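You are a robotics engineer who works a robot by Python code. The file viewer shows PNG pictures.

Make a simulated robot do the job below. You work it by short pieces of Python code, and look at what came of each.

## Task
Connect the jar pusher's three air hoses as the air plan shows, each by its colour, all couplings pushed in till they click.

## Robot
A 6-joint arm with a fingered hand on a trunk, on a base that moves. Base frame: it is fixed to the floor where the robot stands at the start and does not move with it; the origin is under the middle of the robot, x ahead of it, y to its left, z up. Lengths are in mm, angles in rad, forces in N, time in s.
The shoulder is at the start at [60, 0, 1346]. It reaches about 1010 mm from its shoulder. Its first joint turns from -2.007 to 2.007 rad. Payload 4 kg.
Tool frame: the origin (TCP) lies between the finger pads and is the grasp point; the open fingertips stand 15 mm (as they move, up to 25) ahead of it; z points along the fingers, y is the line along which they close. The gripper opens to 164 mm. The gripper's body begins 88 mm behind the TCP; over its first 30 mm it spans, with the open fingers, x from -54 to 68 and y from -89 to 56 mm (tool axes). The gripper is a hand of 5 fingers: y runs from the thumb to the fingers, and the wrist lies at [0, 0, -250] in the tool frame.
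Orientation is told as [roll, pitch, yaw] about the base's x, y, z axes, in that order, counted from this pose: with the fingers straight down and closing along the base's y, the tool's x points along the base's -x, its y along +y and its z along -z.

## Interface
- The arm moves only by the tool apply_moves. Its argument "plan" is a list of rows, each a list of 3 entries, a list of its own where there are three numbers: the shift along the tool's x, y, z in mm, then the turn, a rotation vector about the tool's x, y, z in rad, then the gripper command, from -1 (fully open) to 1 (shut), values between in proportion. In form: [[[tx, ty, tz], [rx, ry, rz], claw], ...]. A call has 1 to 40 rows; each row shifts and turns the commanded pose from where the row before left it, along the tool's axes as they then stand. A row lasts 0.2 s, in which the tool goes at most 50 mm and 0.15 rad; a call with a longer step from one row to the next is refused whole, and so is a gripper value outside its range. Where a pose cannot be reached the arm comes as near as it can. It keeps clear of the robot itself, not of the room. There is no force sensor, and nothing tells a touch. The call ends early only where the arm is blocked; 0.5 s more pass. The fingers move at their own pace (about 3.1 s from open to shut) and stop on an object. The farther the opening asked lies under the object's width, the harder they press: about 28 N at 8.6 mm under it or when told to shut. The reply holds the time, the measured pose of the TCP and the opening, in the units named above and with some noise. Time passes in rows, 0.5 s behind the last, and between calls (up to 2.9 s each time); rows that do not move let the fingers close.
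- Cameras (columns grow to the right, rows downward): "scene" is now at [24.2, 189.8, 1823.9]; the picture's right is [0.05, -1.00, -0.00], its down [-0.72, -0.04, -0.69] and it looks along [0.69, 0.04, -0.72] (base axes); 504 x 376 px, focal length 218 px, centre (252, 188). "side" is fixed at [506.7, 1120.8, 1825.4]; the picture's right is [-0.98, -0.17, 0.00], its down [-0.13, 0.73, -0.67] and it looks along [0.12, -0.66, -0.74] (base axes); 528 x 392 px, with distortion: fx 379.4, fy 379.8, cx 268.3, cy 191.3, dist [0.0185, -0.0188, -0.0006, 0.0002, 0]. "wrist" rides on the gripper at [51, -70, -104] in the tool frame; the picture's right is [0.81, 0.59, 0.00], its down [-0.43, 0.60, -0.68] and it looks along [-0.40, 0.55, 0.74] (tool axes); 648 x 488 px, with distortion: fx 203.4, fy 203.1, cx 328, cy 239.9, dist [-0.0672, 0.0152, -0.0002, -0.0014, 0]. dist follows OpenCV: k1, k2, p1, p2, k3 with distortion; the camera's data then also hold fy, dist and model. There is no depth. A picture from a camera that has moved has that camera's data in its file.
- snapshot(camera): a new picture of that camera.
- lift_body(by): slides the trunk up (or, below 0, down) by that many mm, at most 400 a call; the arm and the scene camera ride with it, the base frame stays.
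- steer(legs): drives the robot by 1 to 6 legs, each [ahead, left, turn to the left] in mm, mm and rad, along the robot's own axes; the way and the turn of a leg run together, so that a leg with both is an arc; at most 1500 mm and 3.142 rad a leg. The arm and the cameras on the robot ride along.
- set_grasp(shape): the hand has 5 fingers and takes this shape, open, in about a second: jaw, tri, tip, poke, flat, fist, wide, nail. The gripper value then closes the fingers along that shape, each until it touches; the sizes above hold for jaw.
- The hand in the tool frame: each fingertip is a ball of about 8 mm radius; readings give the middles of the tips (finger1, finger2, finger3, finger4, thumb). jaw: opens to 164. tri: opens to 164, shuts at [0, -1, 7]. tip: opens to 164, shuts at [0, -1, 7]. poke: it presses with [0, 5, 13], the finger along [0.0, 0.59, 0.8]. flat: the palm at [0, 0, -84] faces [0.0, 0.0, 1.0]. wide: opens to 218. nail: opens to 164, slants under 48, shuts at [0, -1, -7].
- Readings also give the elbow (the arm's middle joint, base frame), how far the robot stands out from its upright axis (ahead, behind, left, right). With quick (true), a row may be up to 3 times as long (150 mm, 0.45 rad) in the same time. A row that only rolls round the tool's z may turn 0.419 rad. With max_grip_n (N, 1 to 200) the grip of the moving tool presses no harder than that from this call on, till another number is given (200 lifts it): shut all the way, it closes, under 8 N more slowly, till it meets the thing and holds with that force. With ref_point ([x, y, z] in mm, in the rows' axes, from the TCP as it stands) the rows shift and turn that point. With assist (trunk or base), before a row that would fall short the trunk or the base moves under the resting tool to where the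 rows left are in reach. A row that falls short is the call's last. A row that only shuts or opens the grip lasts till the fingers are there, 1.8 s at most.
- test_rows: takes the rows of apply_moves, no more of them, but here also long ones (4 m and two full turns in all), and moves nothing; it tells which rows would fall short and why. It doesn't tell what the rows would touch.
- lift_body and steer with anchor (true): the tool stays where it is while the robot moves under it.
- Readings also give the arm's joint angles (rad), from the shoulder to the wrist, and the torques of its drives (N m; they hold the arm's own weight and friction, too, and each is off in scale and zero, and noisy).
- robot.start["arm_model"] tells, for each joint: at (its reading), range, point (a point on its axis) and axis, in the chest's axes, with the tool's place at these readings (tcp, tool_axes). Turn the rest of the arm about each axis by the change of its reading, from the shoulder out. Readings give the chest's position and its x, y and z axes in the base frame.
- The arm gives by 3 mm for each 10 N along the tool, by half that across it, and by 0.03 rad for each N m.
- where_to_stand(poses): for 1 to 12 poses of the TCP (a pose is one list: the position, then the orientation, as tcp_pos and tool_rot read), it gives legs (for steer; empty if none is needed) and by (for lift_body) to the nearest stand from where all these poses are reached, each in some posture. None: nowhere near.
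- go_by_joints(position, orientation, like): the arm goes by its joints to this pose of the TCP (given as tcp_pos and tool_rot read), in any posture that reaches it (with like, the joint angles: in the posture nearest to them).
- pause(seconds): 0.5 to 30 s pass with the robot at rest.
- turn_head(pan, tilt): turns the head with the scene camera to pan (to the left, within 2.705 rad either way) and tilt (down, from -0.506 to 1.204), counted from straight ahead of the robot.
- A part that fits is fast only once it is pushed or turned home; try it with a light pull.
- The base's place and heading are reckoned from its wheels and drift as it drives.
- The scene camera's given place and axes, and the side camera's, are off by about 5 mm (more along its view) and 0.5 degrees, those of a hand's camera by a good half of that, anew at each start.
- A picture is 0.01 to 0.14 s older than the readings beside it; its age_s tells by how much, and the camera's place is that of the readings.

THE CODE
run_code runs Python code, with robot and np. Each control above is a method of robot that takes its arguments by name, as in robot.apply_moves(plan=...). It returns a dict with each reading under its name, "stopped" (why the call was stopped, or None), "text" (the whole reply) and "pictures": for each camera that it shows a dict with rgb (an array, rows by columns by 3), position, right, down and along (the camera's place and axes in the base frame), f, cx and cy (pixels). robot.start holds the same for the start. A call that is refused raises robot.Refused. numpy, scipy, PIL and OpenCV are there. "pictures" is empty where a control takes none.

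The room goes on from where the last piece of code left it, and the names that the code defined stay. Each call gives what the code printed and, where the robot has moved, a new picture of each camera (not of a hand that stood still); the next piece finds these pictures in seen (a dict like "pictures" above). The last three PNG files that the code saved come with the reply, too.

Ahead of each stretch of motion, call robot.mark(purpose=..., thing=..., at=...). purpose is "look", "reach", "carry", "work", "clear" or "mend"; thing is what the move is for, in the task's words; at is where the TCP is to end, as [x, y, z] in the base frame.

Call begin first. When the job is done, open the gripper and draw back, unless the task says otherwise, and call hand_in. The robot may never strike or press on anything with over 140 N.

Request:
begin()

```text
The code runs in /workdir/runs/start0.
time_s: 0.0
tcp_pos: [418.8, -269.9, 1174.0]
tool_rot: [0.0, 0.003, 0.001]
opening: 163.7
shape: jaw
fingertips: [[84.9, -28.0, 7.3], [53.0, 73.5, 7.3], [-53.6, 73.3, 7.3], [-85.1, -27.5, 6.4], [0.3, -90.6, 7.5]]
joint angles: [0.646, 0.264, 0.0, 2.072, 0.0, 0.806, -2.217]
joint torques: [0.76, -16.72, 1.08, -6.82, -0.06, -0.21, -0.19]
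elbow: [164.3, -77.9, 1676.8]
trunk travel left (down, up): [-874.0, 116.0]
robot x, y, heading: [0.7, 0.4, -0.001]
stands out: [516.0, 308.0, 308.0, 369.0]
chest position: [0.8, 0.0, 1345.9]
chest axes: [[1.0, 0.0, -0.0009], [0.0, 1.0, 0.0001], [0.0009, -0.0001, 1.0]]
head pan, tilt: [0.054, 0.806]
at 0 s; pictures: scene, wrist, side
```

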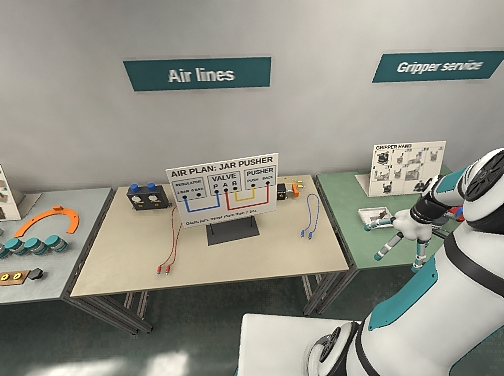

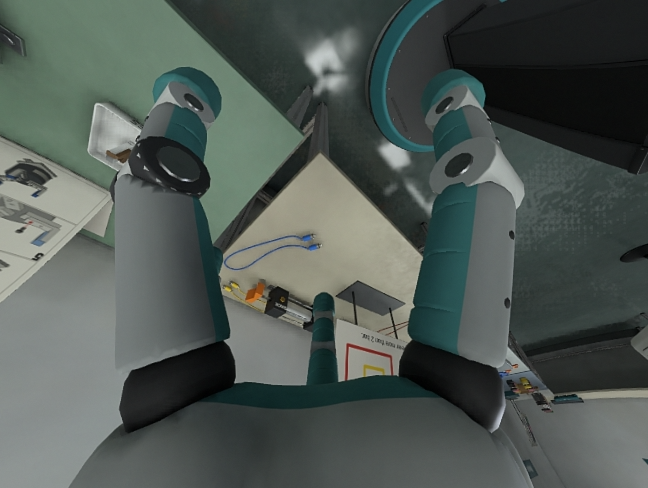

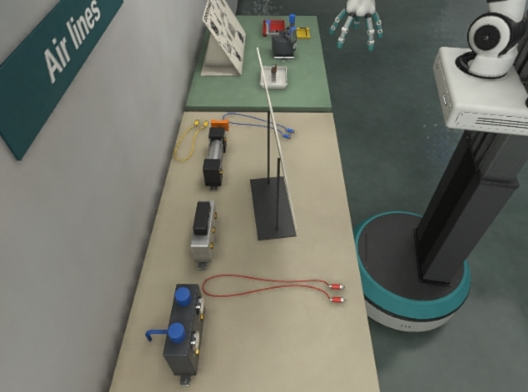

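```python
from PIL import Image
import cv2
print(robot.start.keys())
print(robot.start['arm_model'])
P=robot.start['pictures']
for k in P:
    print(k,{a:b for a,b in P[k].items() if a!='rgb'})
def crop(p,box,s,name):
    im=Image.fromarray(p['rgb'] if isinstance(p,dict) else p).crop(box)
    im=im.resize((im.width*s,im.height*s),Image.LANCZOS); im.save(name)
crop(P['scene'],(110,130,340,290),6,'a.png')
crop(P['side'],(130,90,380,392),4,'b.png')
crop(P['wrist'],(200,200,440,400),5,'c.png')
```

```text
dict_keys(['stopped', 'text', 'time_s', 'tcp_pos', 'tool_rot', 'opening', 'shape', 'fingertips', 'joint angles', 'joint torques', 'elbow', 'trunk travel left (down, up)', 'robot x, y, heading', 'stands out', 'chest position', 'chest axes', 'head pan, tilt', 'pictures', 'arm_model'])
{'at': [0.64612, 0.26337, 0.0, 2.07171, -0.00017, 0.80652, -2.21674], 'range': [[-1.95477, 1.95477], [-0.31416, 2.70526], [0.0, 0.0], [0.03491, 2.56563], [-2.86234, 2.86234], [-1.41372, 1.41372], [-3.00197, 3.00197]], 'point': [[58.9, 0.1, -99.6], [58.8, 0.1, 0.4], [80.7, -16.5, 102.6], [161.9, -77.8, 330.9], [258.0, -150.3, 269.6], [416.6, -269.8, 79.6], [416.7, -269.8, 9.6]], 'axis': [[0.0009, -0.0001, -1.0], [0.602, 0.7985, 0.0005], [0.0, 0.0, 0.0], [0.602, 0.7985, 0.0005], [0.577, -0.4347, -0.6915], [0.602, 0.7985, 0.0004], [0.0009, -0.0001, -1.0]], 'slides': [False, False, False, False, False, False, False], 'tcp': [416.8, -269.8, -170.4], 'tool_axes': [[-1.0, 0.0, -0.0009], [0.0, 1.0, -0.0001], [0.0009, -0.0001, -1.0]]}
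scene {'position': array([  24.2,  189.8, 1823.9]), 'right': array([ 5.380e-02, -9.986e-01, -1.000e-04]), 'down': array([-0.7214, -0.0388, -0.6915]), 'along': array([ 0.6905,  0.0373, -0.7224]), 'f': 218.3, 'cx': 252.0, 'cy': 188.0, 'age_s': 0.118}
wrist {'position': array([ 366.7, -340. , 1278.4]), 'right': array([-8.091e-01,  5.877e-01,  6.000e-04]), 'down': array([0.4318, 0.5939, 0.6788]), 'along': array([ 0.3985,  0.5495, -0.7344]), 'f': 203.4, 'cx': 328.0, 'cy': 239.9, 'fy': 203.1, 'dist': array([-0.0672,  0.0152, -0.0002, -0.0014,  0.    ]), 'model': 'radial', 'age_s': 0.108}
side {'position': array([ 506.7, 1120.8, 1825.4]), 'right': array([-0.985 , -0.1723,  0.    ]), 'down': array([-0.1272,  0.7276, -0.6741]), 'along': array([ 0.1161, -0.664 , -0.7386]), 'f': 379.4, 'cx': 268.3, 'cy': 191.3, 'fy': 379.8, 'dist': array([ 0.0185, -0.0188, -0.0006,  0.0002,  0.    ]), 'model': 'radial', 'age_s': 0.112}
at 0 s; pictures: a.png, b.png, c.png
```

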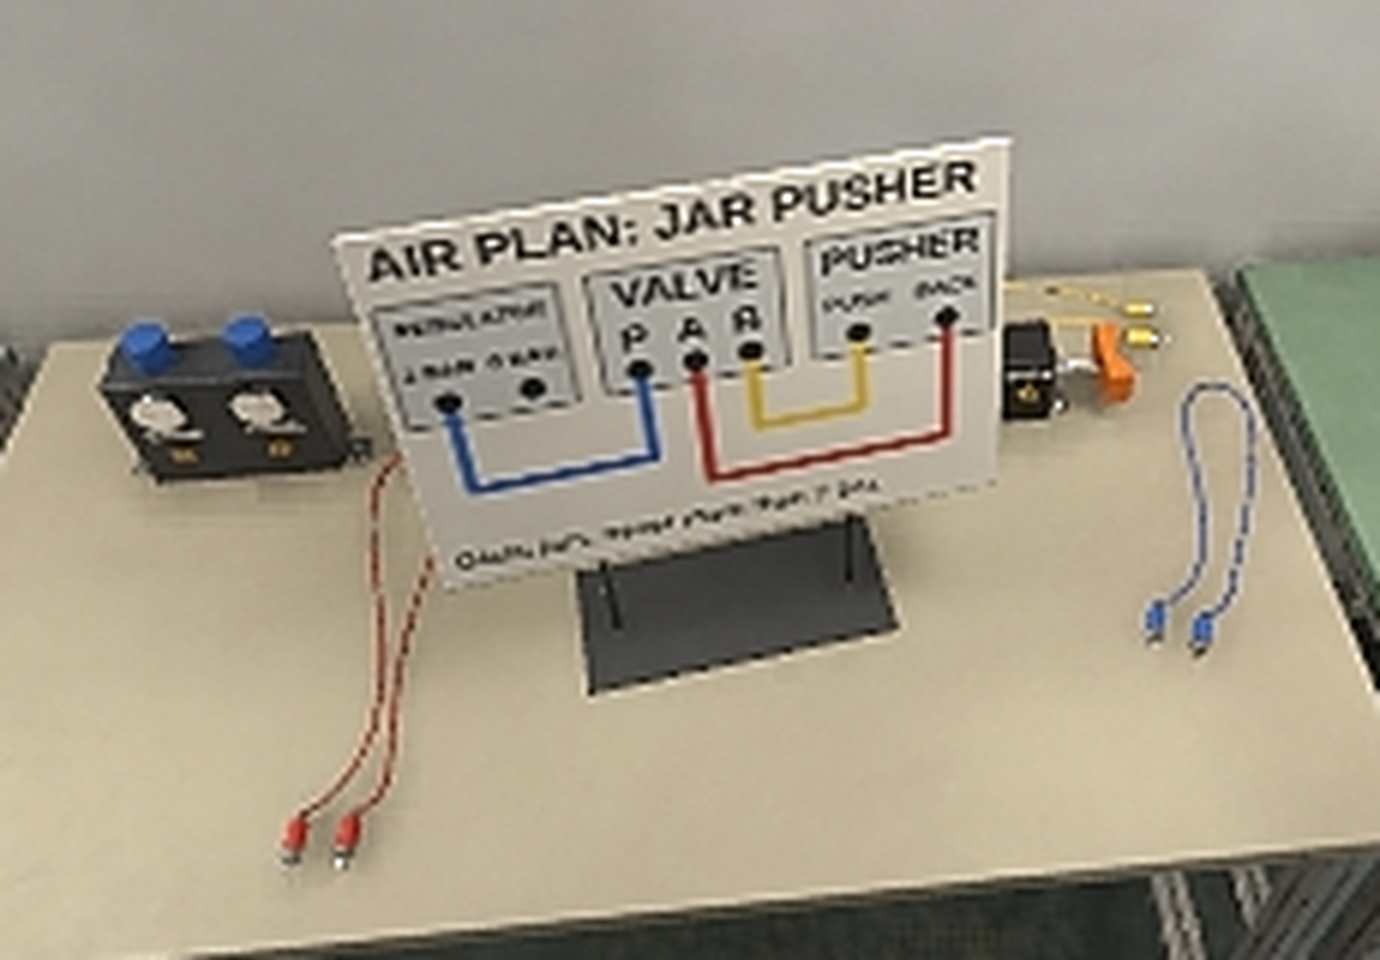

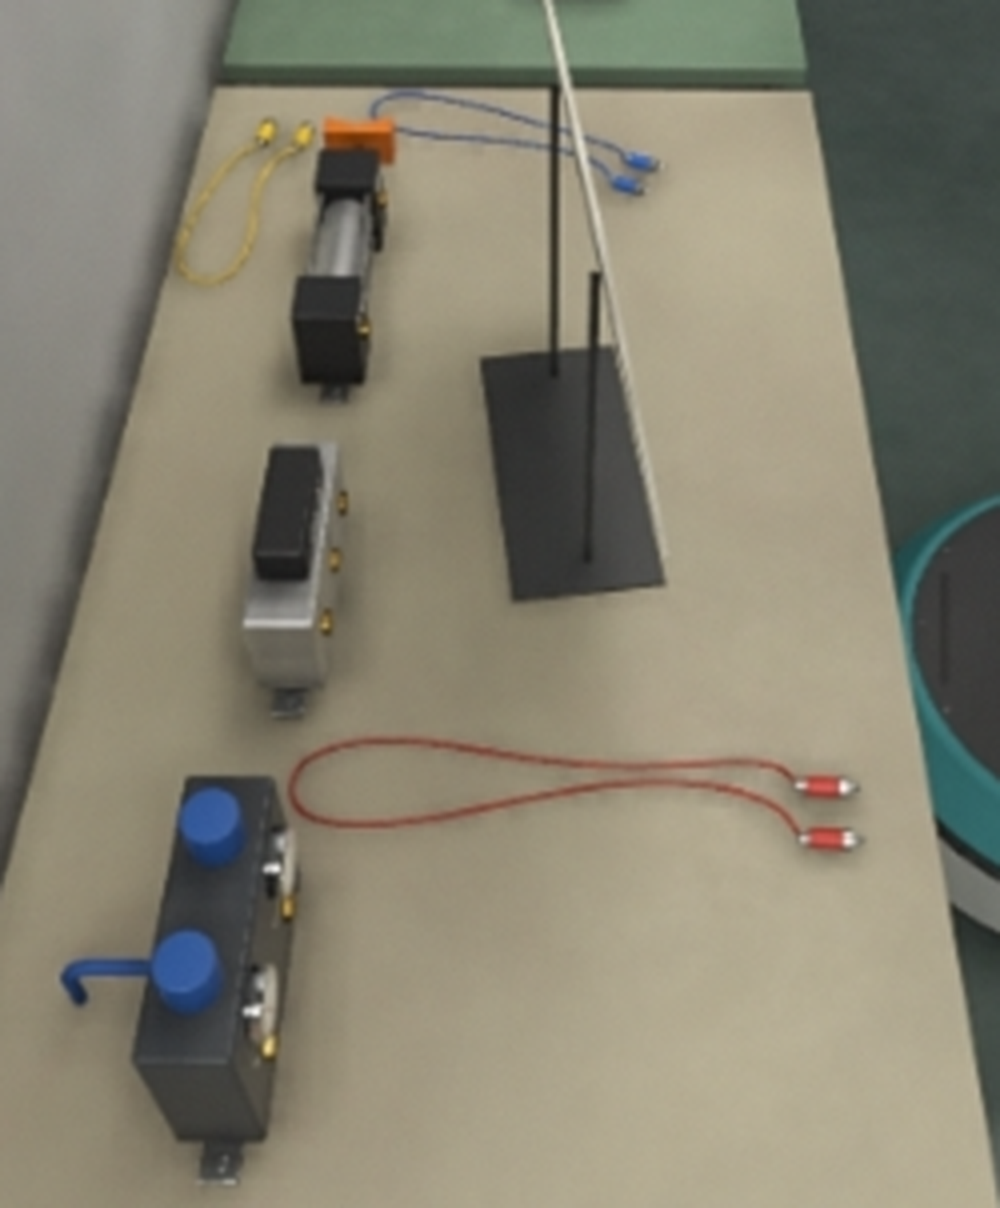

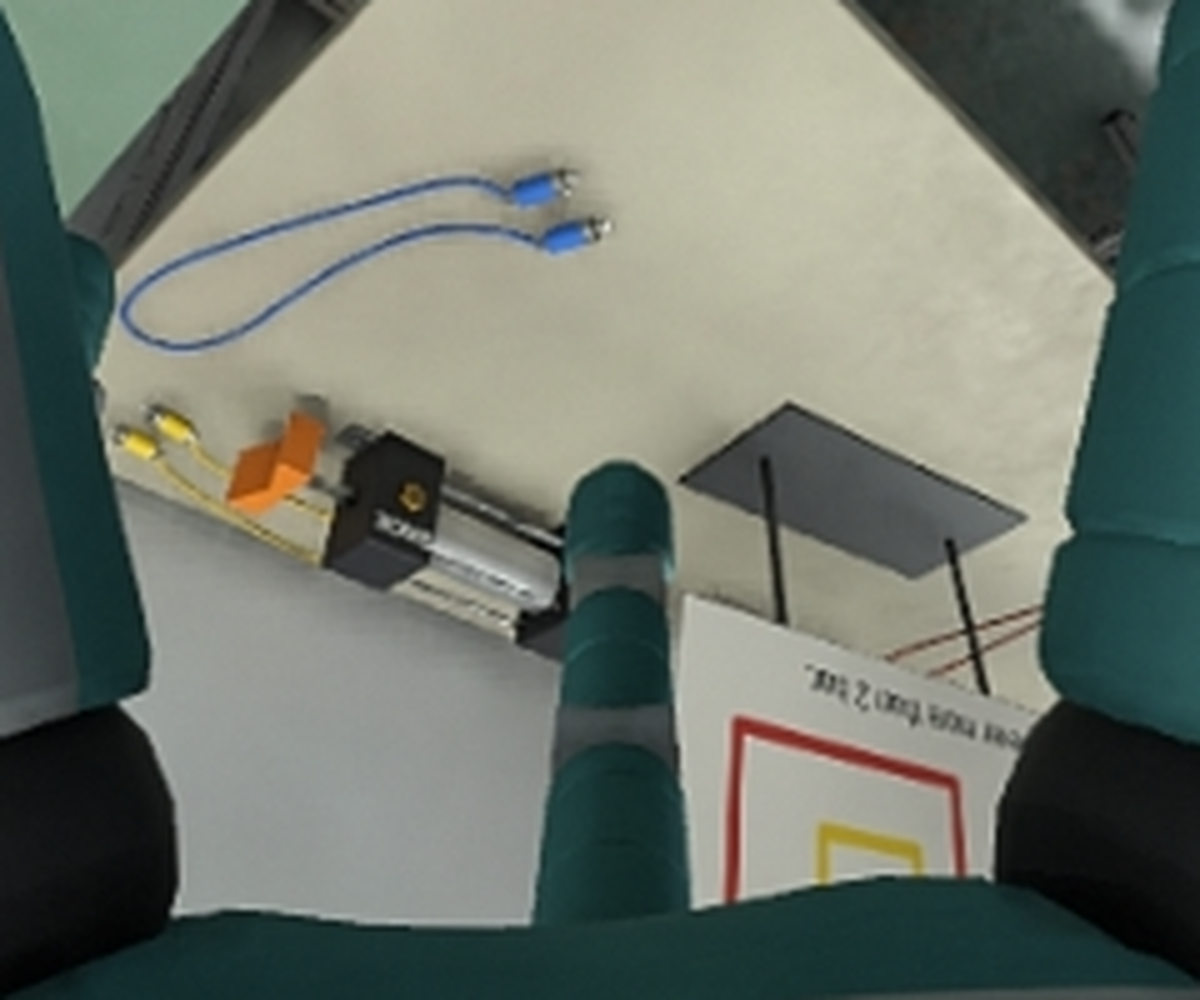

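```python
from scipy.spatial.transform import Rotation as Rot
np.set_printoptions(precision=1,suppress=True,linewidth=160)
def KD(p):
    K=np.array([[p['f'],0,p['cx']],[0,p.get('fy',p['f']),p['cy']],[0,0,1.]])
    return K,np.array(p.get('dist',np.zeros(5)),float)
def Rc(p):
    M=np.array([p['right'],p['down'],p['along']],float).T
    u,s,vt=np.linalg.svd(M); return u@vt
def ray(p,uv):
    K,D=KD(p)
    q=cv2.undistortPointsIter(np.array([[uv]],float),K,D,None,None,(3,100,1e-9))[0,0]
    d=Rc(p)@np.array([q[0],q[1],1]); return np.array(p['position'],float),d/np.linalg.norm(d)
def proj(p,X):
    K,D=KD(p); X=np.atleast_2d(np.array(X,float))
    c=(X-p['position'])@Rc(p)
    return cv2.projectPoints(c,np.zeros(3),np.zeros(3),K,D)[0][:,0,:].squeeze()
def onz(p,uv,z):
    o,d=ray(p,uv); return o+d*(z-o[2])/d[2]
def tri(*obs):
    A=np.zeros((3,3));b=np.zeros(3);rs=[]
    for p,uv in obs:
        o,d=ray(p,uv);M=np.eye(3)-np.outer(d,d);A+=M;b+=M@o;rs.append((o,M))
    X=np.linalg.solve(A,b)
    return X,np.array([np.linalg.norm(M@(X-o)) for o,M in rs])
S0,D0,W0=P['scene'],P['side'],P['wrist']
a=lambda x,y:(S0,(110+x/6-.5,130+y/6-.5))
b=lambda x,y:(D0,(130+x/4-.5,90+y/4-.5))
c=lambda x,y:(W0,(200+x/5-.5,200+y/5-.5))
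print('red1',tri(a(293,833),b(823,838)))
print('red2',tri(a(347,830),b(823,786)))
print('blue1',tri(a(1156,615),b(626,185),c(565,237)))
print('blue2',tri(a(1203,630),b(641,161),c(535,190)))
print('yel1',tri(a(1137,337),b(303,134),c(173,425)))
print('yel2',tri(a(1137,309),b(266,131),c(138,444)))
print('base FL',tri(a(590,694),b(664,584),c(1026,518)))
print('base FR',tri(a(899,628),b(613,346),c(789,402)))
print('base BR',tri(b(482,358),c(681,481)))
print('base BL',tri(b(513,601),c(914,578)))
print('sign BL',tri(a(445,592),b(667,556)))
print('sign BR',tri(a(997,484),c(686,594)))
print('sign TR',tri(a(1010,140),(D0,(257,47))))
print('reg1',tri(a(183,455),b(268,1046)))
print('reg2',tri(a(281,448),b(288,908)))
print('back',tri(a(1028,394),b(382,198),c(413,496)))
print('table corner',tri((S0,(349,268)),(D0,(332.5,112.5)),(W0,(320,152))))
crop(D0,(180,20,400,260),5,'b.png')
```

```text
red1 (array([411.8, 625.2, 881.9]), array([0., 0.]))
red2 (array([414.9, 586.4, 882.4]), array([1.1, 1.1]))
blue1 (array([639.9, -35.5, 871. ]), array([4.2, 2.9, 2.9]))
blue2 (array([629.4, -73.7, 871.3]), array([4.6, 3.3, 2.6]))
yel1 (array([972. , -53.5, 873.5]), array([7.6, 4.2, 4.5]))
yel2 (array([1011.7,  -55.1,  873.4]), array([5.4, 2.3, 3.9]))
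base FL (array([544.1, 429.2, 866.5]), array([3.4, 2.6, 3. ]))
base FR (array([619.6, 181.1, 866. ]), array([3.8, 2.9, 2.6]))
base BR (array([731.6, 212.7, 867.6]), array([0.7, 0.7]))
base BL (array([657.4, 460.9, 866.3]), array([2.6, 2.6]))
sign BL (array([ 537.4,  514.4, 1018.9]), array([0.6, 0.6]))
sign BR (array([ 663.5,  112.8, 1013.8]), array([2., 2.]))
sign TR (array([ 711.8,  126.2, 1309.4]), array([1.9, 1.9]))
reg1 (array([730.1, 829.1, 915.3]), array([1.9, 1.9]))
reg2 (array([743.4, 745.4, 914. ]), array([2.1, 2.1]))
back (array([854.7,  68.4, 908.7]), array([4. , 2.8, 2. ]))
table corner (array([ 466.9, -229.8,  862.5]), array([5. , 3.6, 4. ]))
at 0 s; pictures: b.png
```

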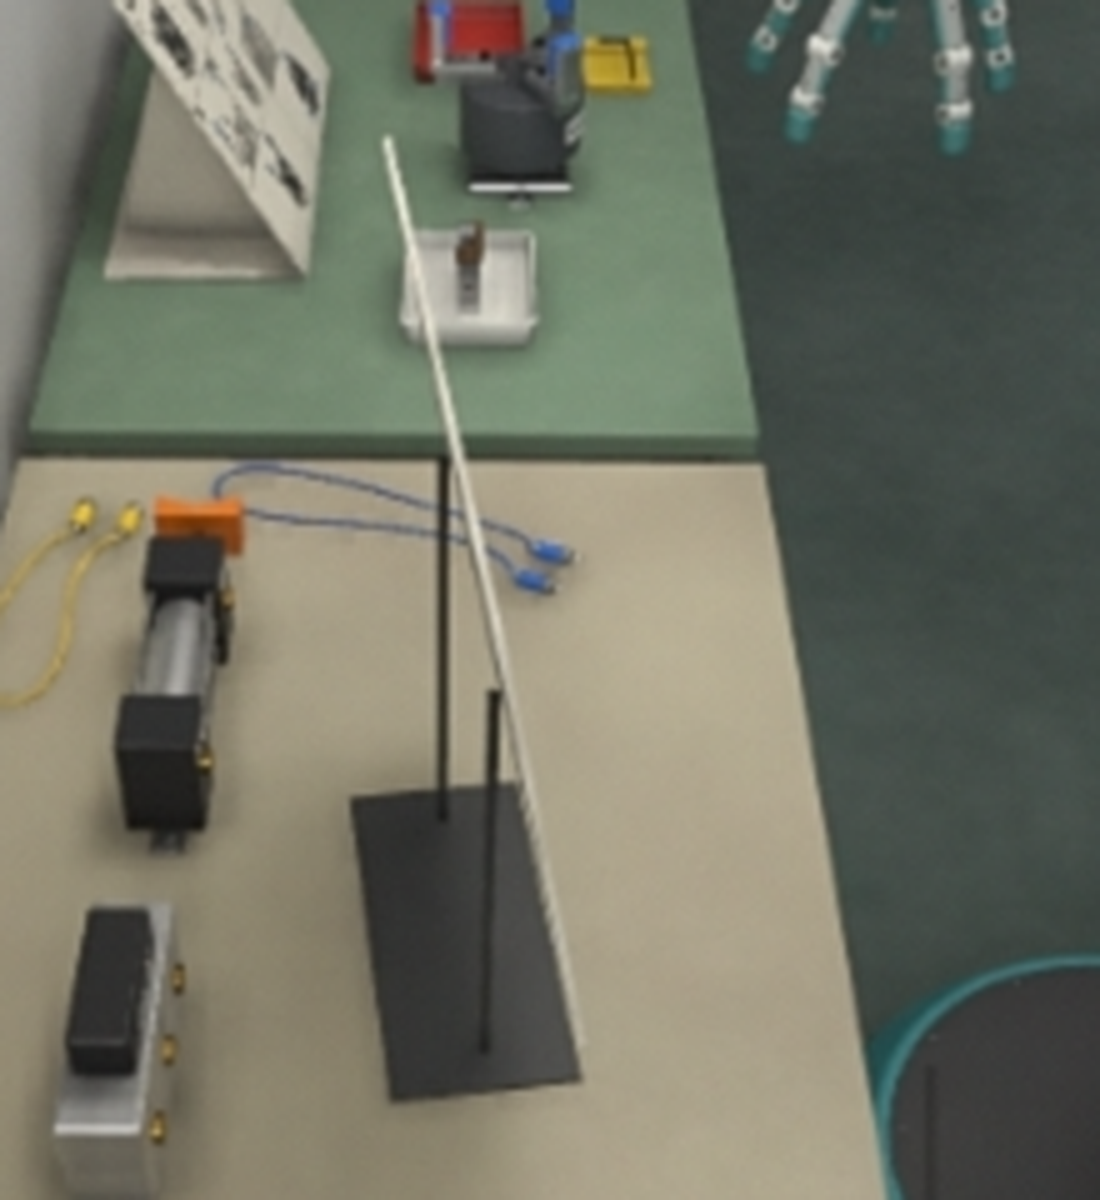

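```python
def snap(cam,n=1):
    ps=[robot.snapshot(camera=cam) for i in range(n)]
    ps=[p['pictures'][cam] if 'pictures' in p else p for p in ps]
    q=dict(ps[-1]); q['rgb']=np.clip(np.mean([p['rgb'].astype(float) for p in ps],0)+.5,0,255).astype(np.uint8)
    for k in('position','right','down','along'): q[k]=np.mean([p[k] for p in ps],0)
    return q
r=robot.snapshot(camera='side'); print(r.keys(), r.get('text'))
S0=snap('scene',6);D0=snap('side',6);W0=snap('wrist',6)
for uv in [(70,296),(349,268),(118,187),(311,175)]: print(onz(S0,uv,864))
for uv in [(332.5,112.5),(184,112),(379,390),(112,390)]: print(onz(D0,uv,864))
def top(p,z,x0,x1,y0,y1,s=1.):
    xs=np.arange(x1,x0,-1/s);ys=np.arange(y1,y0,-1/s)
    X,Y=np.meshgrid(xs,ys,indexing='ij')
    uv=proj(p,np.c_[X.ravel(),Y.ravel(),np.full(X.size,z)]).reshape(*X.shape,2).astype(np.float32)
    im=cv2.remap(p['rgb'],uv[...,0],uv[...,1],cv2.INTER_CUBIC)
    for x in range(int(np.ceil(x0/100))*100,int(x1),100):
        r=int((x1-x)*s); im[r,::3]=(0,0,0); cv2.putText(im,str(x),(2,r-2),0,.45,(255,0,255))
    for y in range(int(np.ceil(y0/100))*100,int(y1),100):
        r=int((y1-y)*s); im[::3,r]=(0,0,0); cv2.putText(im,str(y),(r+2,12),0,.45,(255,0,255))
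    return im
Image.fromarray(top(D0,866,251,1151,-349,1051)).save('a.png')
Image.fromarray(top(S0,866,251,1151,-349,1051)).save('b.png')
crop(S0,(110,140,290,250),7,'c.png')
```

```text
dict_keys(['stopped', 'text', 'taken', 'pictures']) taken
[284.6 956.9 864. ]
[ 466.9 -224.   864. ]
[ 906.1 1057.9  864. ]
[1078.1 -134.7  864. ]
[ 468.3 -233.5  864. ]
[1087.2 -128.7  864. ]
[298.1 825.6 864. ]
[907.2 932.2 864. ]
at 0 s; pictures: a.png, b.png, c.png
```

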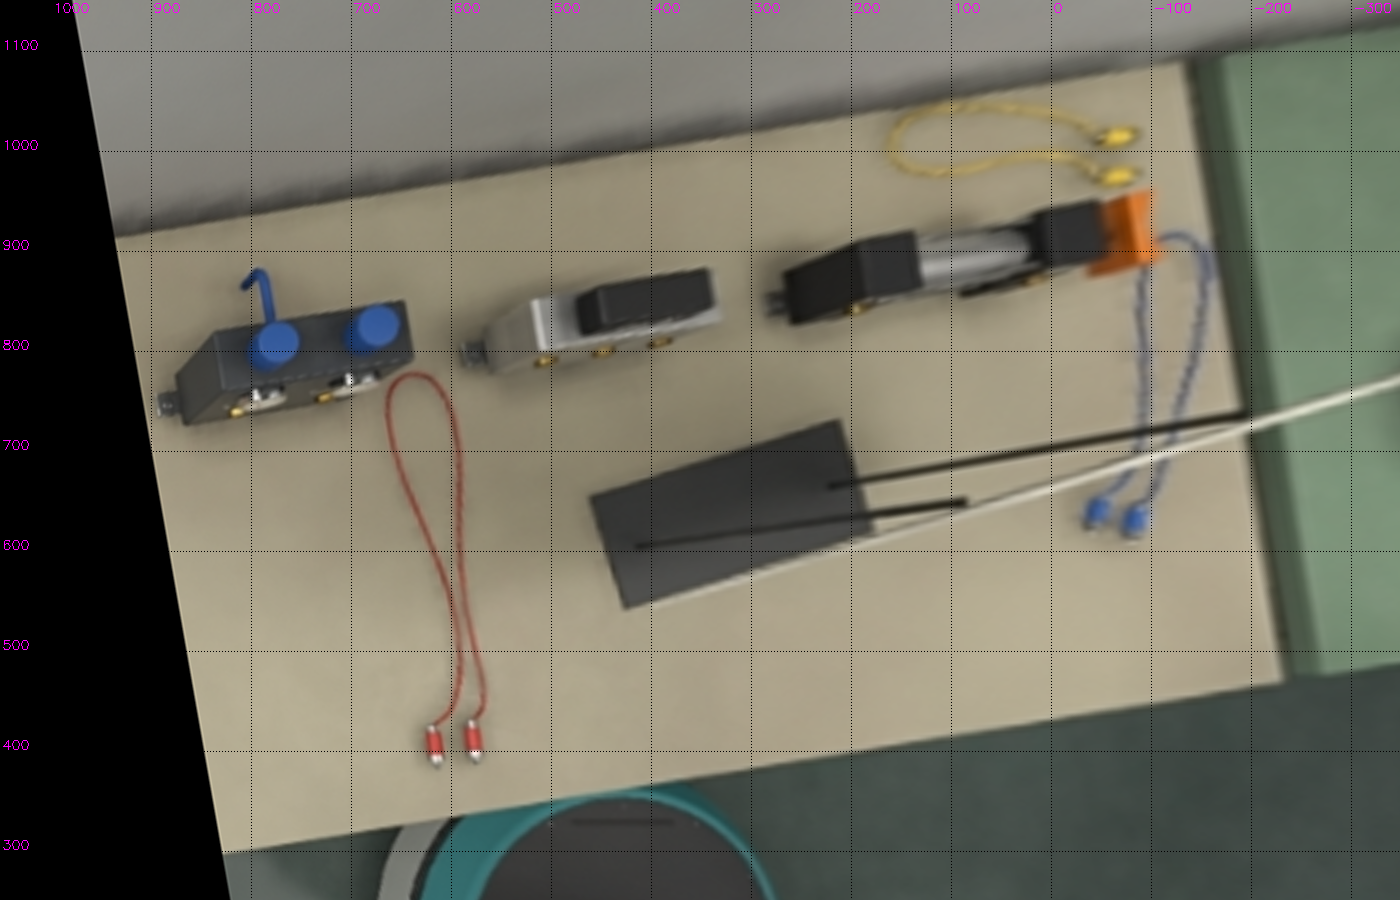

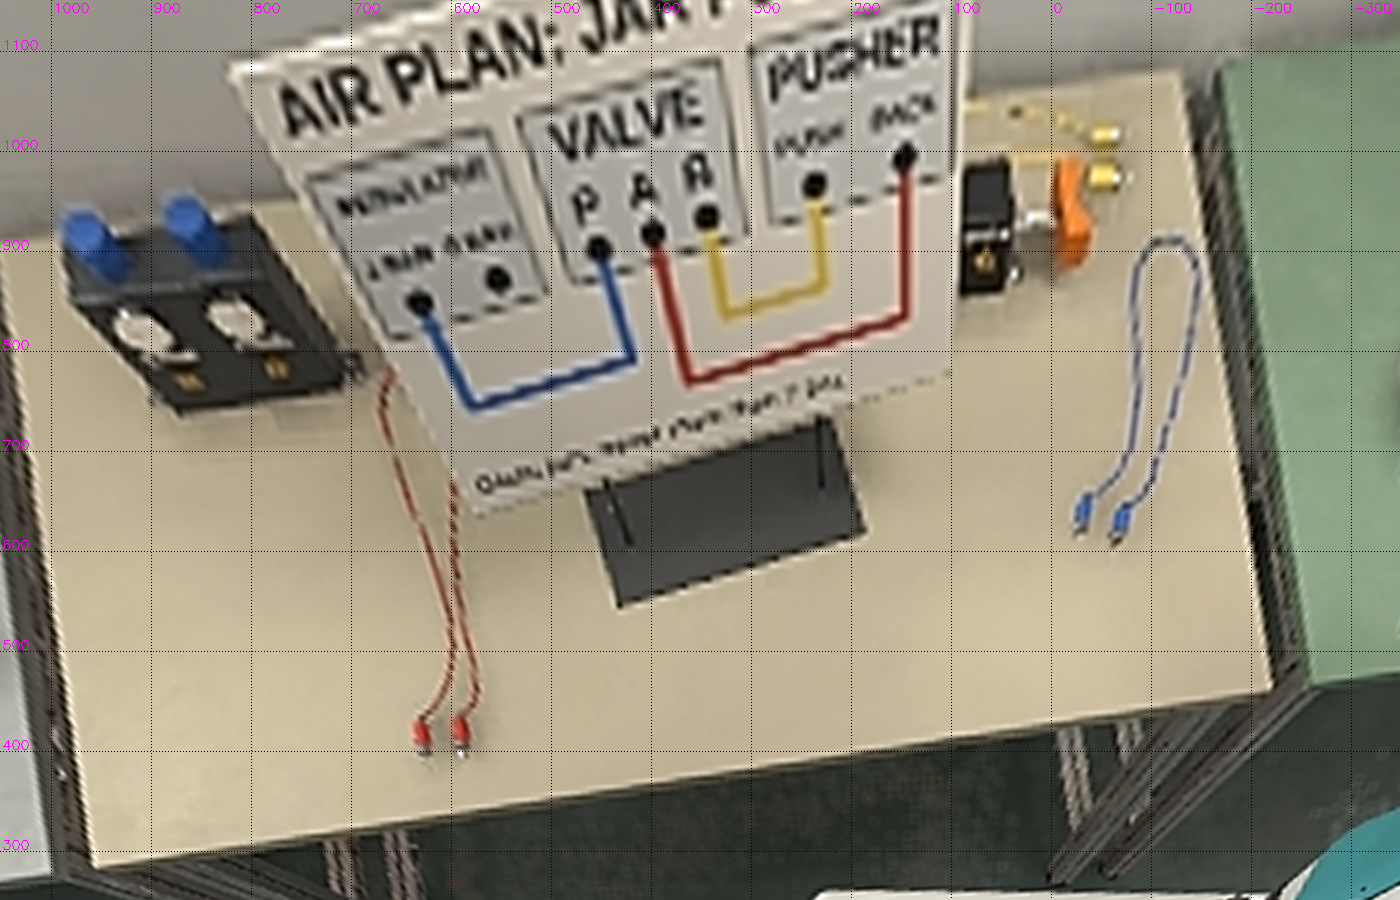

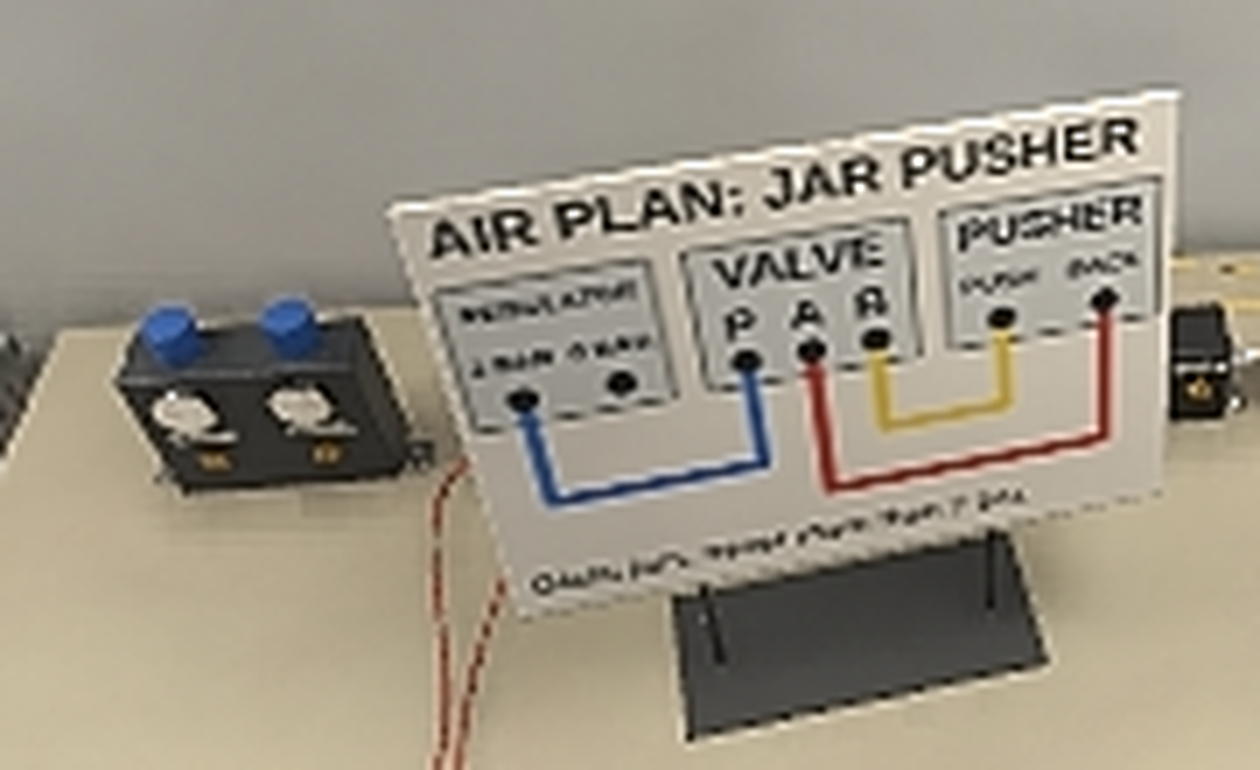

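```python
crop(D0,(310,0,410,60),10,'a.png')
robot.mark(purpose='reach',thing='air plan sign',at=[645,326,1290])
r=robot.set_grasp(shape='tri'); print(r['text'])
D1=snap('side',3);S1=snap('scene',3)
crop(D1,(310,0,410,60),10,'b.png')
crop(S1,(350,170,470,290),8,'c.png')
```

```text
time_s: 0.9
tcp_pos: [418.9, -270.1, 1174.3]
tool_rot: [0.0, 0.003, 0.001]
opening: 163.7
shape: tri
fingertips: [[111.3, -35.6, -9.7], [53.0, 73.5, 7.3], [-53.6, 73.3, 7.3], [-111.1, -36.0, -8.7], [0.3, -90.6, 7.5]]
joint angles: [0.646, 0.264, 0.0, 2.07, 0.0, 0.808, -2.217]
joint torques: [0.44, -16.28, 0.81, -6.87, -0.04, -0.19, -0.21]
elbow: [164.3, -77.9, 1676.8]
trunk travel left (down, up): [-874.0, 116.0]
robot x, y, heading: [0.7, 0.4, -0.001]
stands out: [543.0, 308.0, 308.0, 369.0]
chest position: [0.8, 0.0, 1345.9]
chest axes: [[1.0, 0.0, -0.0009], [0.0, 1.0, 0.0001], [0.0009, -0.0001, 1.0]]
head pan, tilt: [0.054, 0.806]
at 1 s; pictures: scene, wrist, side, a.png, b.png, c.png
```

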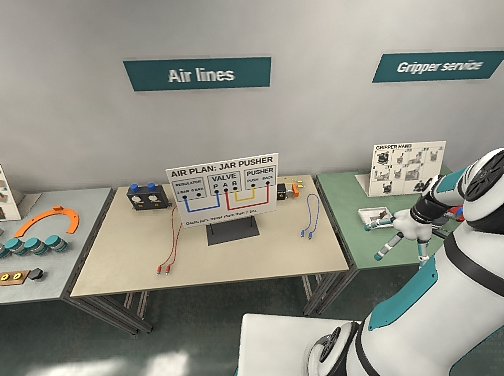

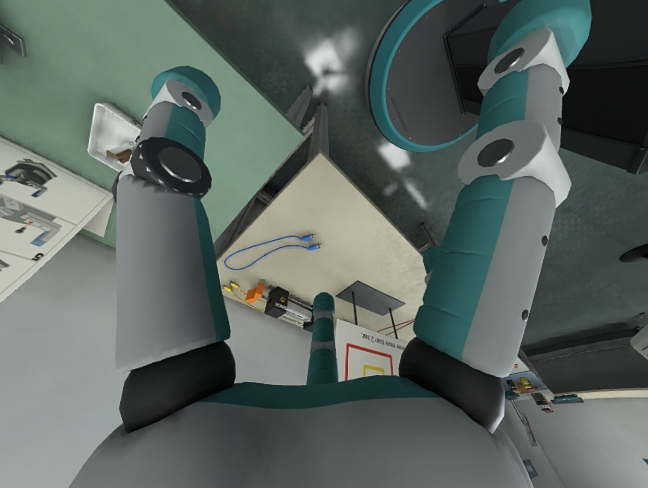

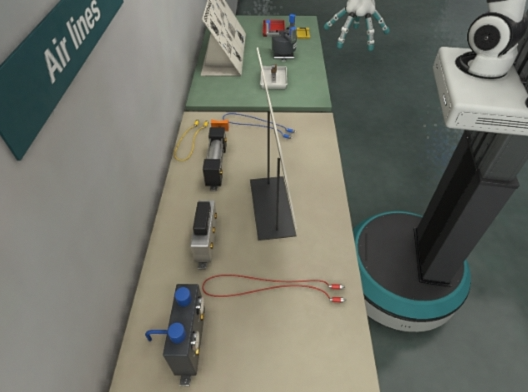

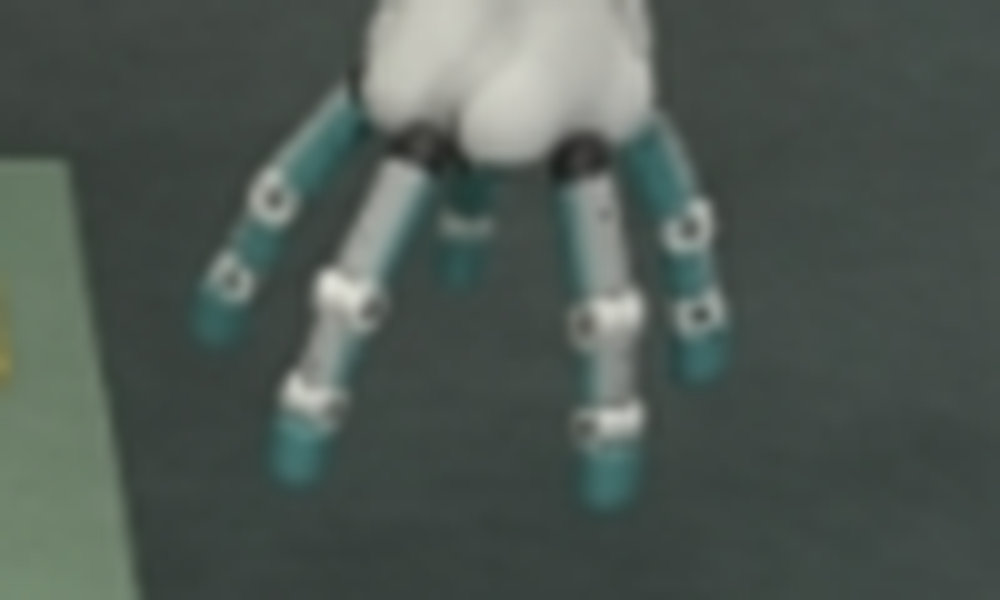

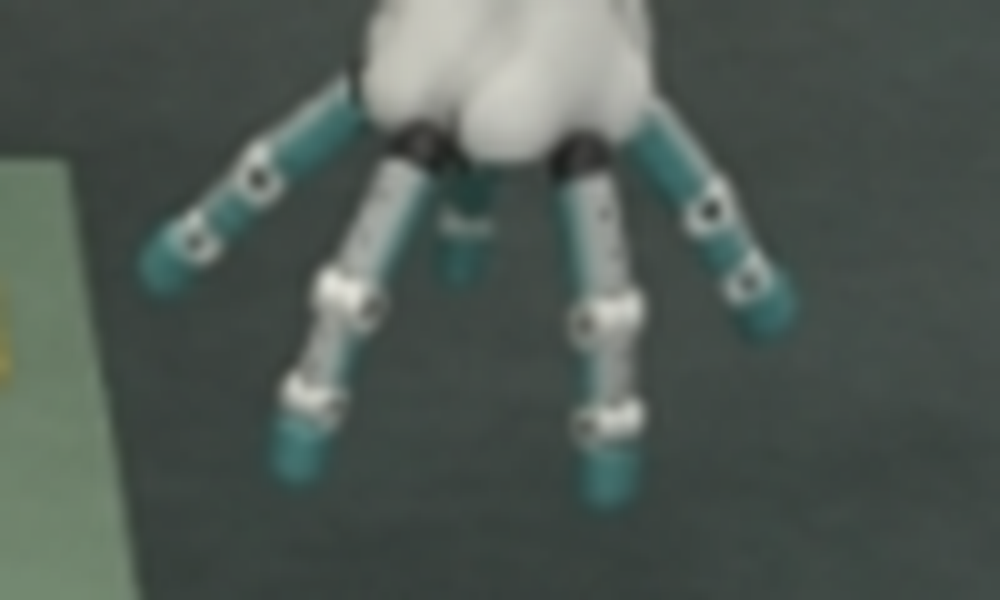

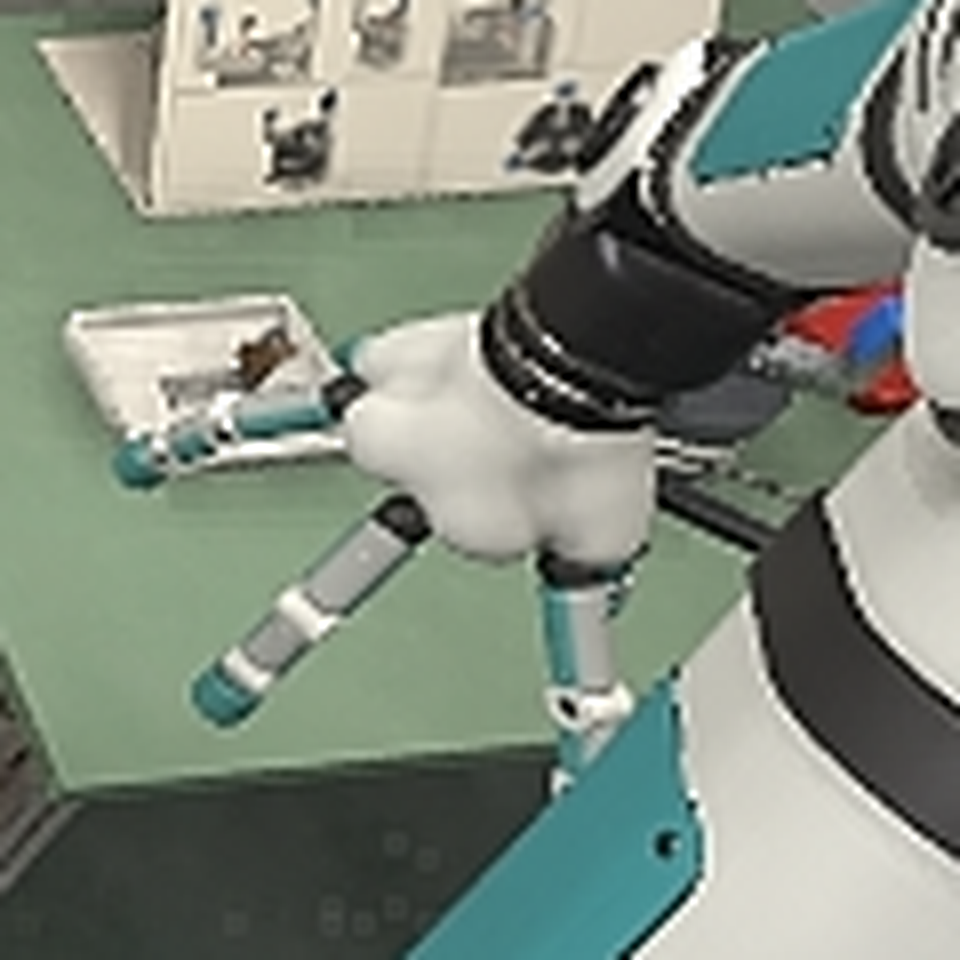

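```python
D1=snap('side',6);S1=snap('scene',6);W1=snap('wrist',6)
crop(D1,(170,0,350,130),7,'a.png')
crop(D1,(140,190,260,392),6,'b.png')
crop(S1,(290,150,450,290),8,'c.png')
```

```text
at 1 s; pictures: a.png, b.png, c.png
```

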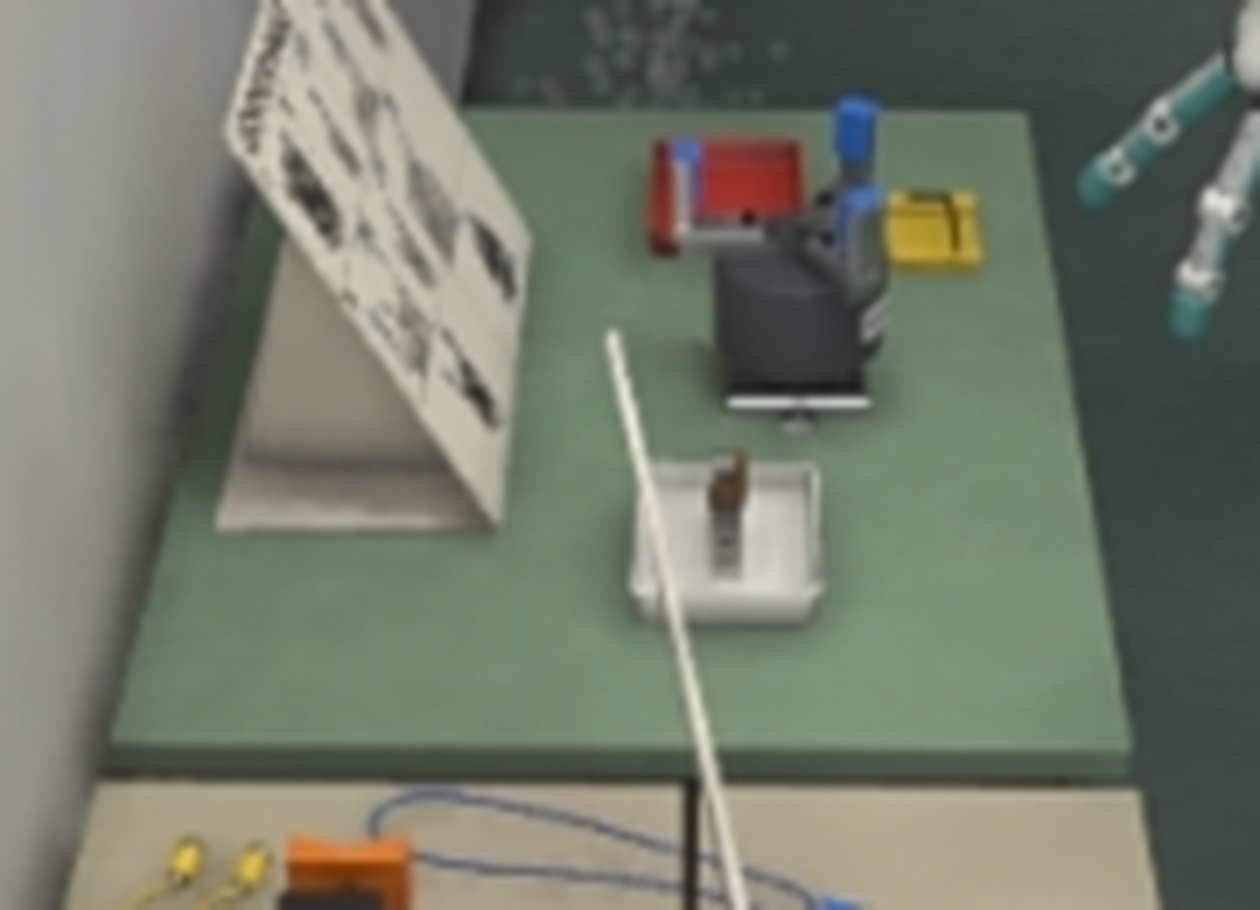

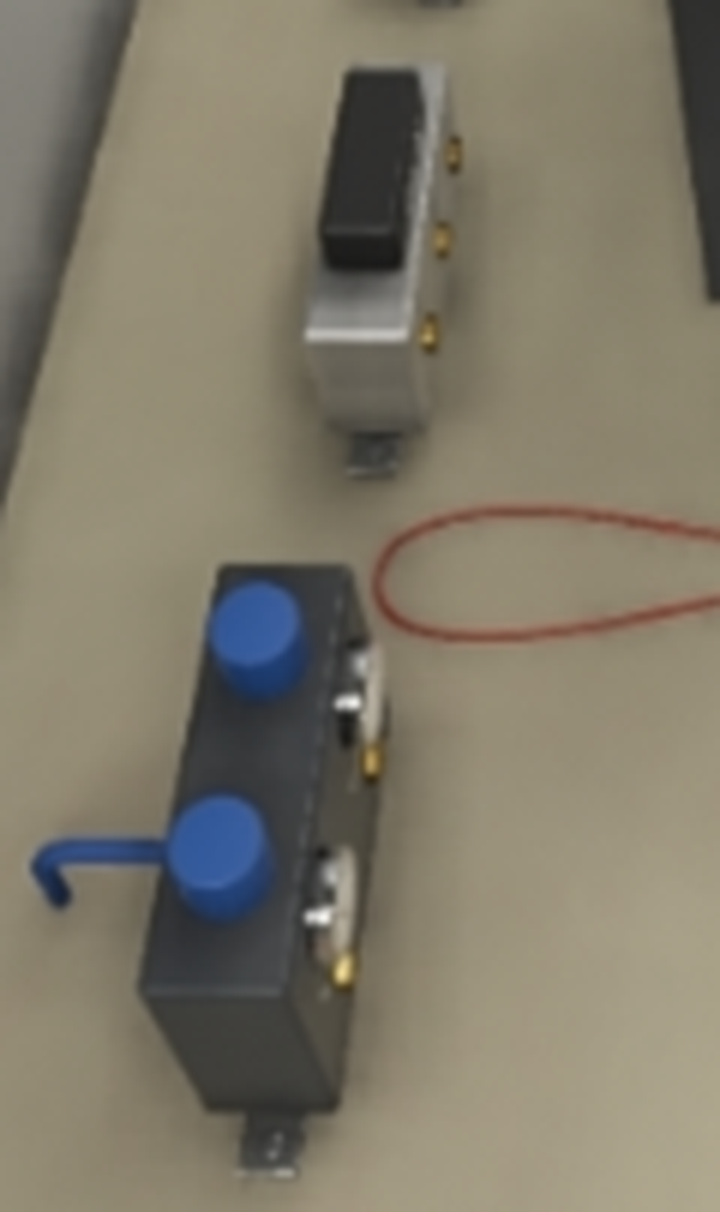

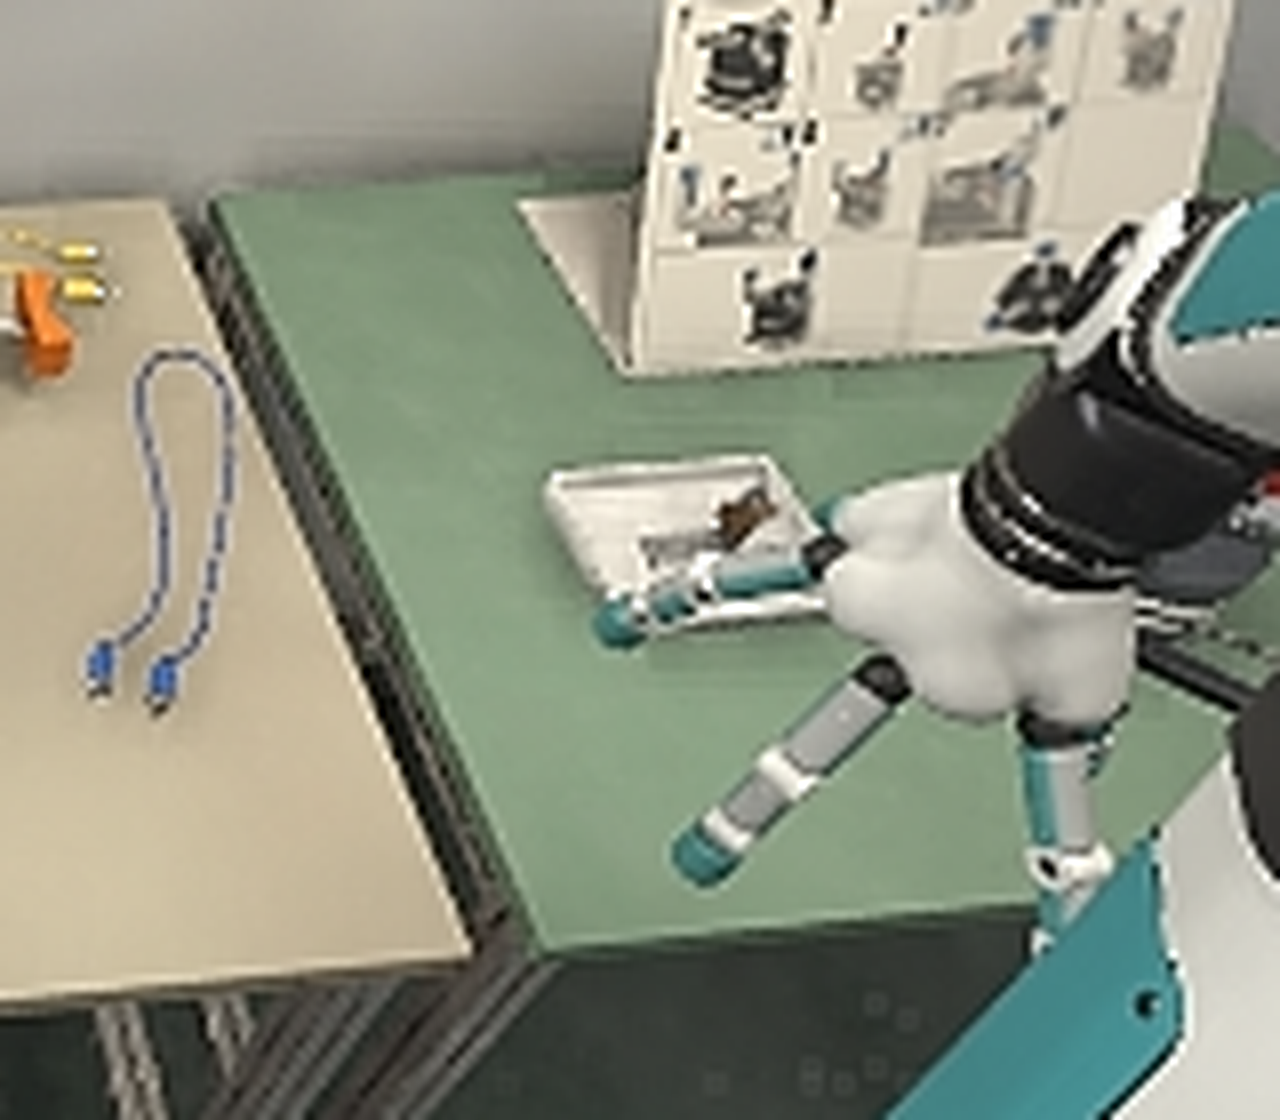

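```python
a=lambda x,y:(D1,(170+x/7-.5,y/7-.5))
b=lambda x,y:(D1,(140+x/6-.5,190+y/6-.5))
c=lambda x,y:(S1,(290+x/8-.5,150+y/8-.5))
print('green FL',tri(a(1130,748),c(541,950)), 'tan FR',tri(a(1140,790),c(471,952)))
print('green BL',tri(a(112,743),c(214,198)), 'tan BR',tri(a(98,782),c(166,202)))
print('tray',onz(*a(812,622),866),onz(*a(648,622),866),onz(*a(820,470),885))
print('card',onz(*a(497,528),866))
print('vise',onz(*a(870,405),870),onz(*a(730,405),870))
def height(p,uvb,uvt,z0=865):
    B=onz(p,uvb,z0); o,d=ray(p,uvt); t=((B-o)[:2]@d[:2])/(d[:2]@d[:2]); return B,(o+t*d)
print('valve',height(D1,b(427,432)[1],b(408,335)[1]),height(D1,b(330,432)[1],b(306,335)[1]))
print('reg',height(D1,b(340,1110)[1],b(286,993)[1]),height(D1,b(207,1110)[1],b(139,990)[1]))
for q in [(430,333),(443,240),(454,153),(343,970),(372,760)]: print(onz(*b(*q),913))
# arm model
AM=robot.start['arm_model']
JI=[0,1,3,4,5,6]
q0=np.array(AM['at'])[JI]; JP=np.array(AM['point'])[JI]; JA=np.array(AM['axis'])[JI]; JA/=np.linalg.norm(JA,axis=1)[:,None]
JR=np.array(AM['range'])[JI]; T0=np.array(AM['tcp']); RT0=np.array(AM['tool_axes']).T
u,s,vt=np.linalg.svd(RT0);RT0=u@vt
def fk(q,full=False):
    R=np.eye(3);t=np.zeros(3);pts=[];ax=[]
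    for i in range(6):
        pts.append(R@JP[i]+t);ax.append(R@JA[i])
        Ri=Rot.from_rotvec(JA[i]*(q[i]-q0[i])).as_matrix()
        t=t+R@(JP[i]-Ri@JP[i]);R=R@Ri
    p=R@T0+t;Rt=R@RT0
    return (p,Rt,np.array(pts),np.array(ax)) if full else (p,Rt)
def ik(p,R,q,it=60):
    q=np.array(q,float)
    for k in range(it):
        pp,Rt,pts,ax=fk(q,True)
        e=np.r_[(p-pp)/300,Rot.from_matrix(R@Rt.T).as_rotvec()]
        if np.linalg.norm(e)<1e-5:break
        J=np.vstack([np.cross(ax,pp-pts).T/300,ax.T])
        dq=J.T@np.linalg.solve(J@J.T+1e-4*np.eye(6),e)
        q+=dq*min(1,.4/np.abs(dq).max())
    return q,np.linalg.norm(e)
def marg(q): return np.minimum(q-JR[:,0],JR[:,1]-q)
RB=np.diag([-1.,1,-1])
def R_of(rot): return Rot.from_euler('xyz',rot).as_matrix()@RB
def rot_of(R): return Rot.from_matrix(R@RB.T).as_euler('xyz')
print(fk(np.zeros(6),True))
```

```text
green FL (array([ 472.6, -262.5,  868.2]), array([6.9, 6.9])) tan FR (array([ 465.9, -220.5,  870.3]), array([4.4, 4.4]))
green BL (array([1093.2, -171.9,  862.3]), array([3., 3.])) tan BR (array([1089.2, -133.3,  860.7]), array([3.7, 3.7]))
tray [ 689.5 -377.5  866. ] [ 794.3 -359.2  866. ] [ 707.  -532.5  885. ]
card [ 915.8 -453.5  866. ]
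vise [ 687.5 -653.5  870. ] [ 786.2 -636.4  870. ]
valve (array([776.1, 560.6, 865. ]), array([775.7, 560.4, 947.9])) (array([822.8, 568.7, 865. ]), array([822.1, 568.3, 947.7]))
reg (array([725.1, 866.6, 865. ]), array([725.7, 867.2, 995.8])) (array([776.9, 875.6, 865. ]), array([776.8, 875.5, 997.2]))
[776.3 535.2 913. ]
[785.  480.5 913. ]
[794.3 426.  913. ]
[728.4 829.7 913. ]
[742.  745.5 913. ]
(array([  57.9,    0.2, 1007.3]), array([[-0., -1., -0.],
       [ 1., -0.,  0.],
       [-0., -0.,  1.]]), array([[ 58.9,   0.1, -99.6],
       [ 58.8,   0.1,   0.4],
       [ 97.5,   0.2, 353.1],
       [ 58.4,   0.1, 482.5],
       [ 58.1,   0.1, 757.3],
       [ 58. ,   0.1, 827.3]]), array([[ 0., -0., -1.],
       [-0.,  1., -0.],
       [-0.,  1., -0.],
       [-0., -0.,  1.],
       [-0.,  1.,  0.],
       [-0.,  0.,  1.]]))
at 1 s; pictures: none, as the robot has not moved
```

```python
crop(D1,(340,0,528,340),3,'a.png')
crop(W1,(270,0,648,260),3,'b.png')
crop(S1,(40,250,400,376),4,'c.png')
print(tri((S1,(243,314)),(D1,(449,121))))
for z in (200,300,400): print(z,proj(D1,[[0,0,z],[308,0,z],[0,308,z]]).ravel(),proj(W1,[[0,0,z],[308,0,z],[0,-308,z]]).ravel())
```

```text
(array([ 174. ,  221.9, 1198.6]), array([2., 2.]))
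200 [407.9 260.8 345.1 251.7 413.  320.1] [442.   81.3 378.9 124.9 416.6  -6.9]
300 [413.6 249.5 348.2 240.3 419.7 310.1] [452.8  83.4 383.3 130.4 427.6 -15.7]
400 [419.8 237.2 351.5 227.9 427.  299.1] [465.8  86.1 388.4 137.  441.8 -27.4]
at 1 s; pictures: a.png, b.png, c.png
```

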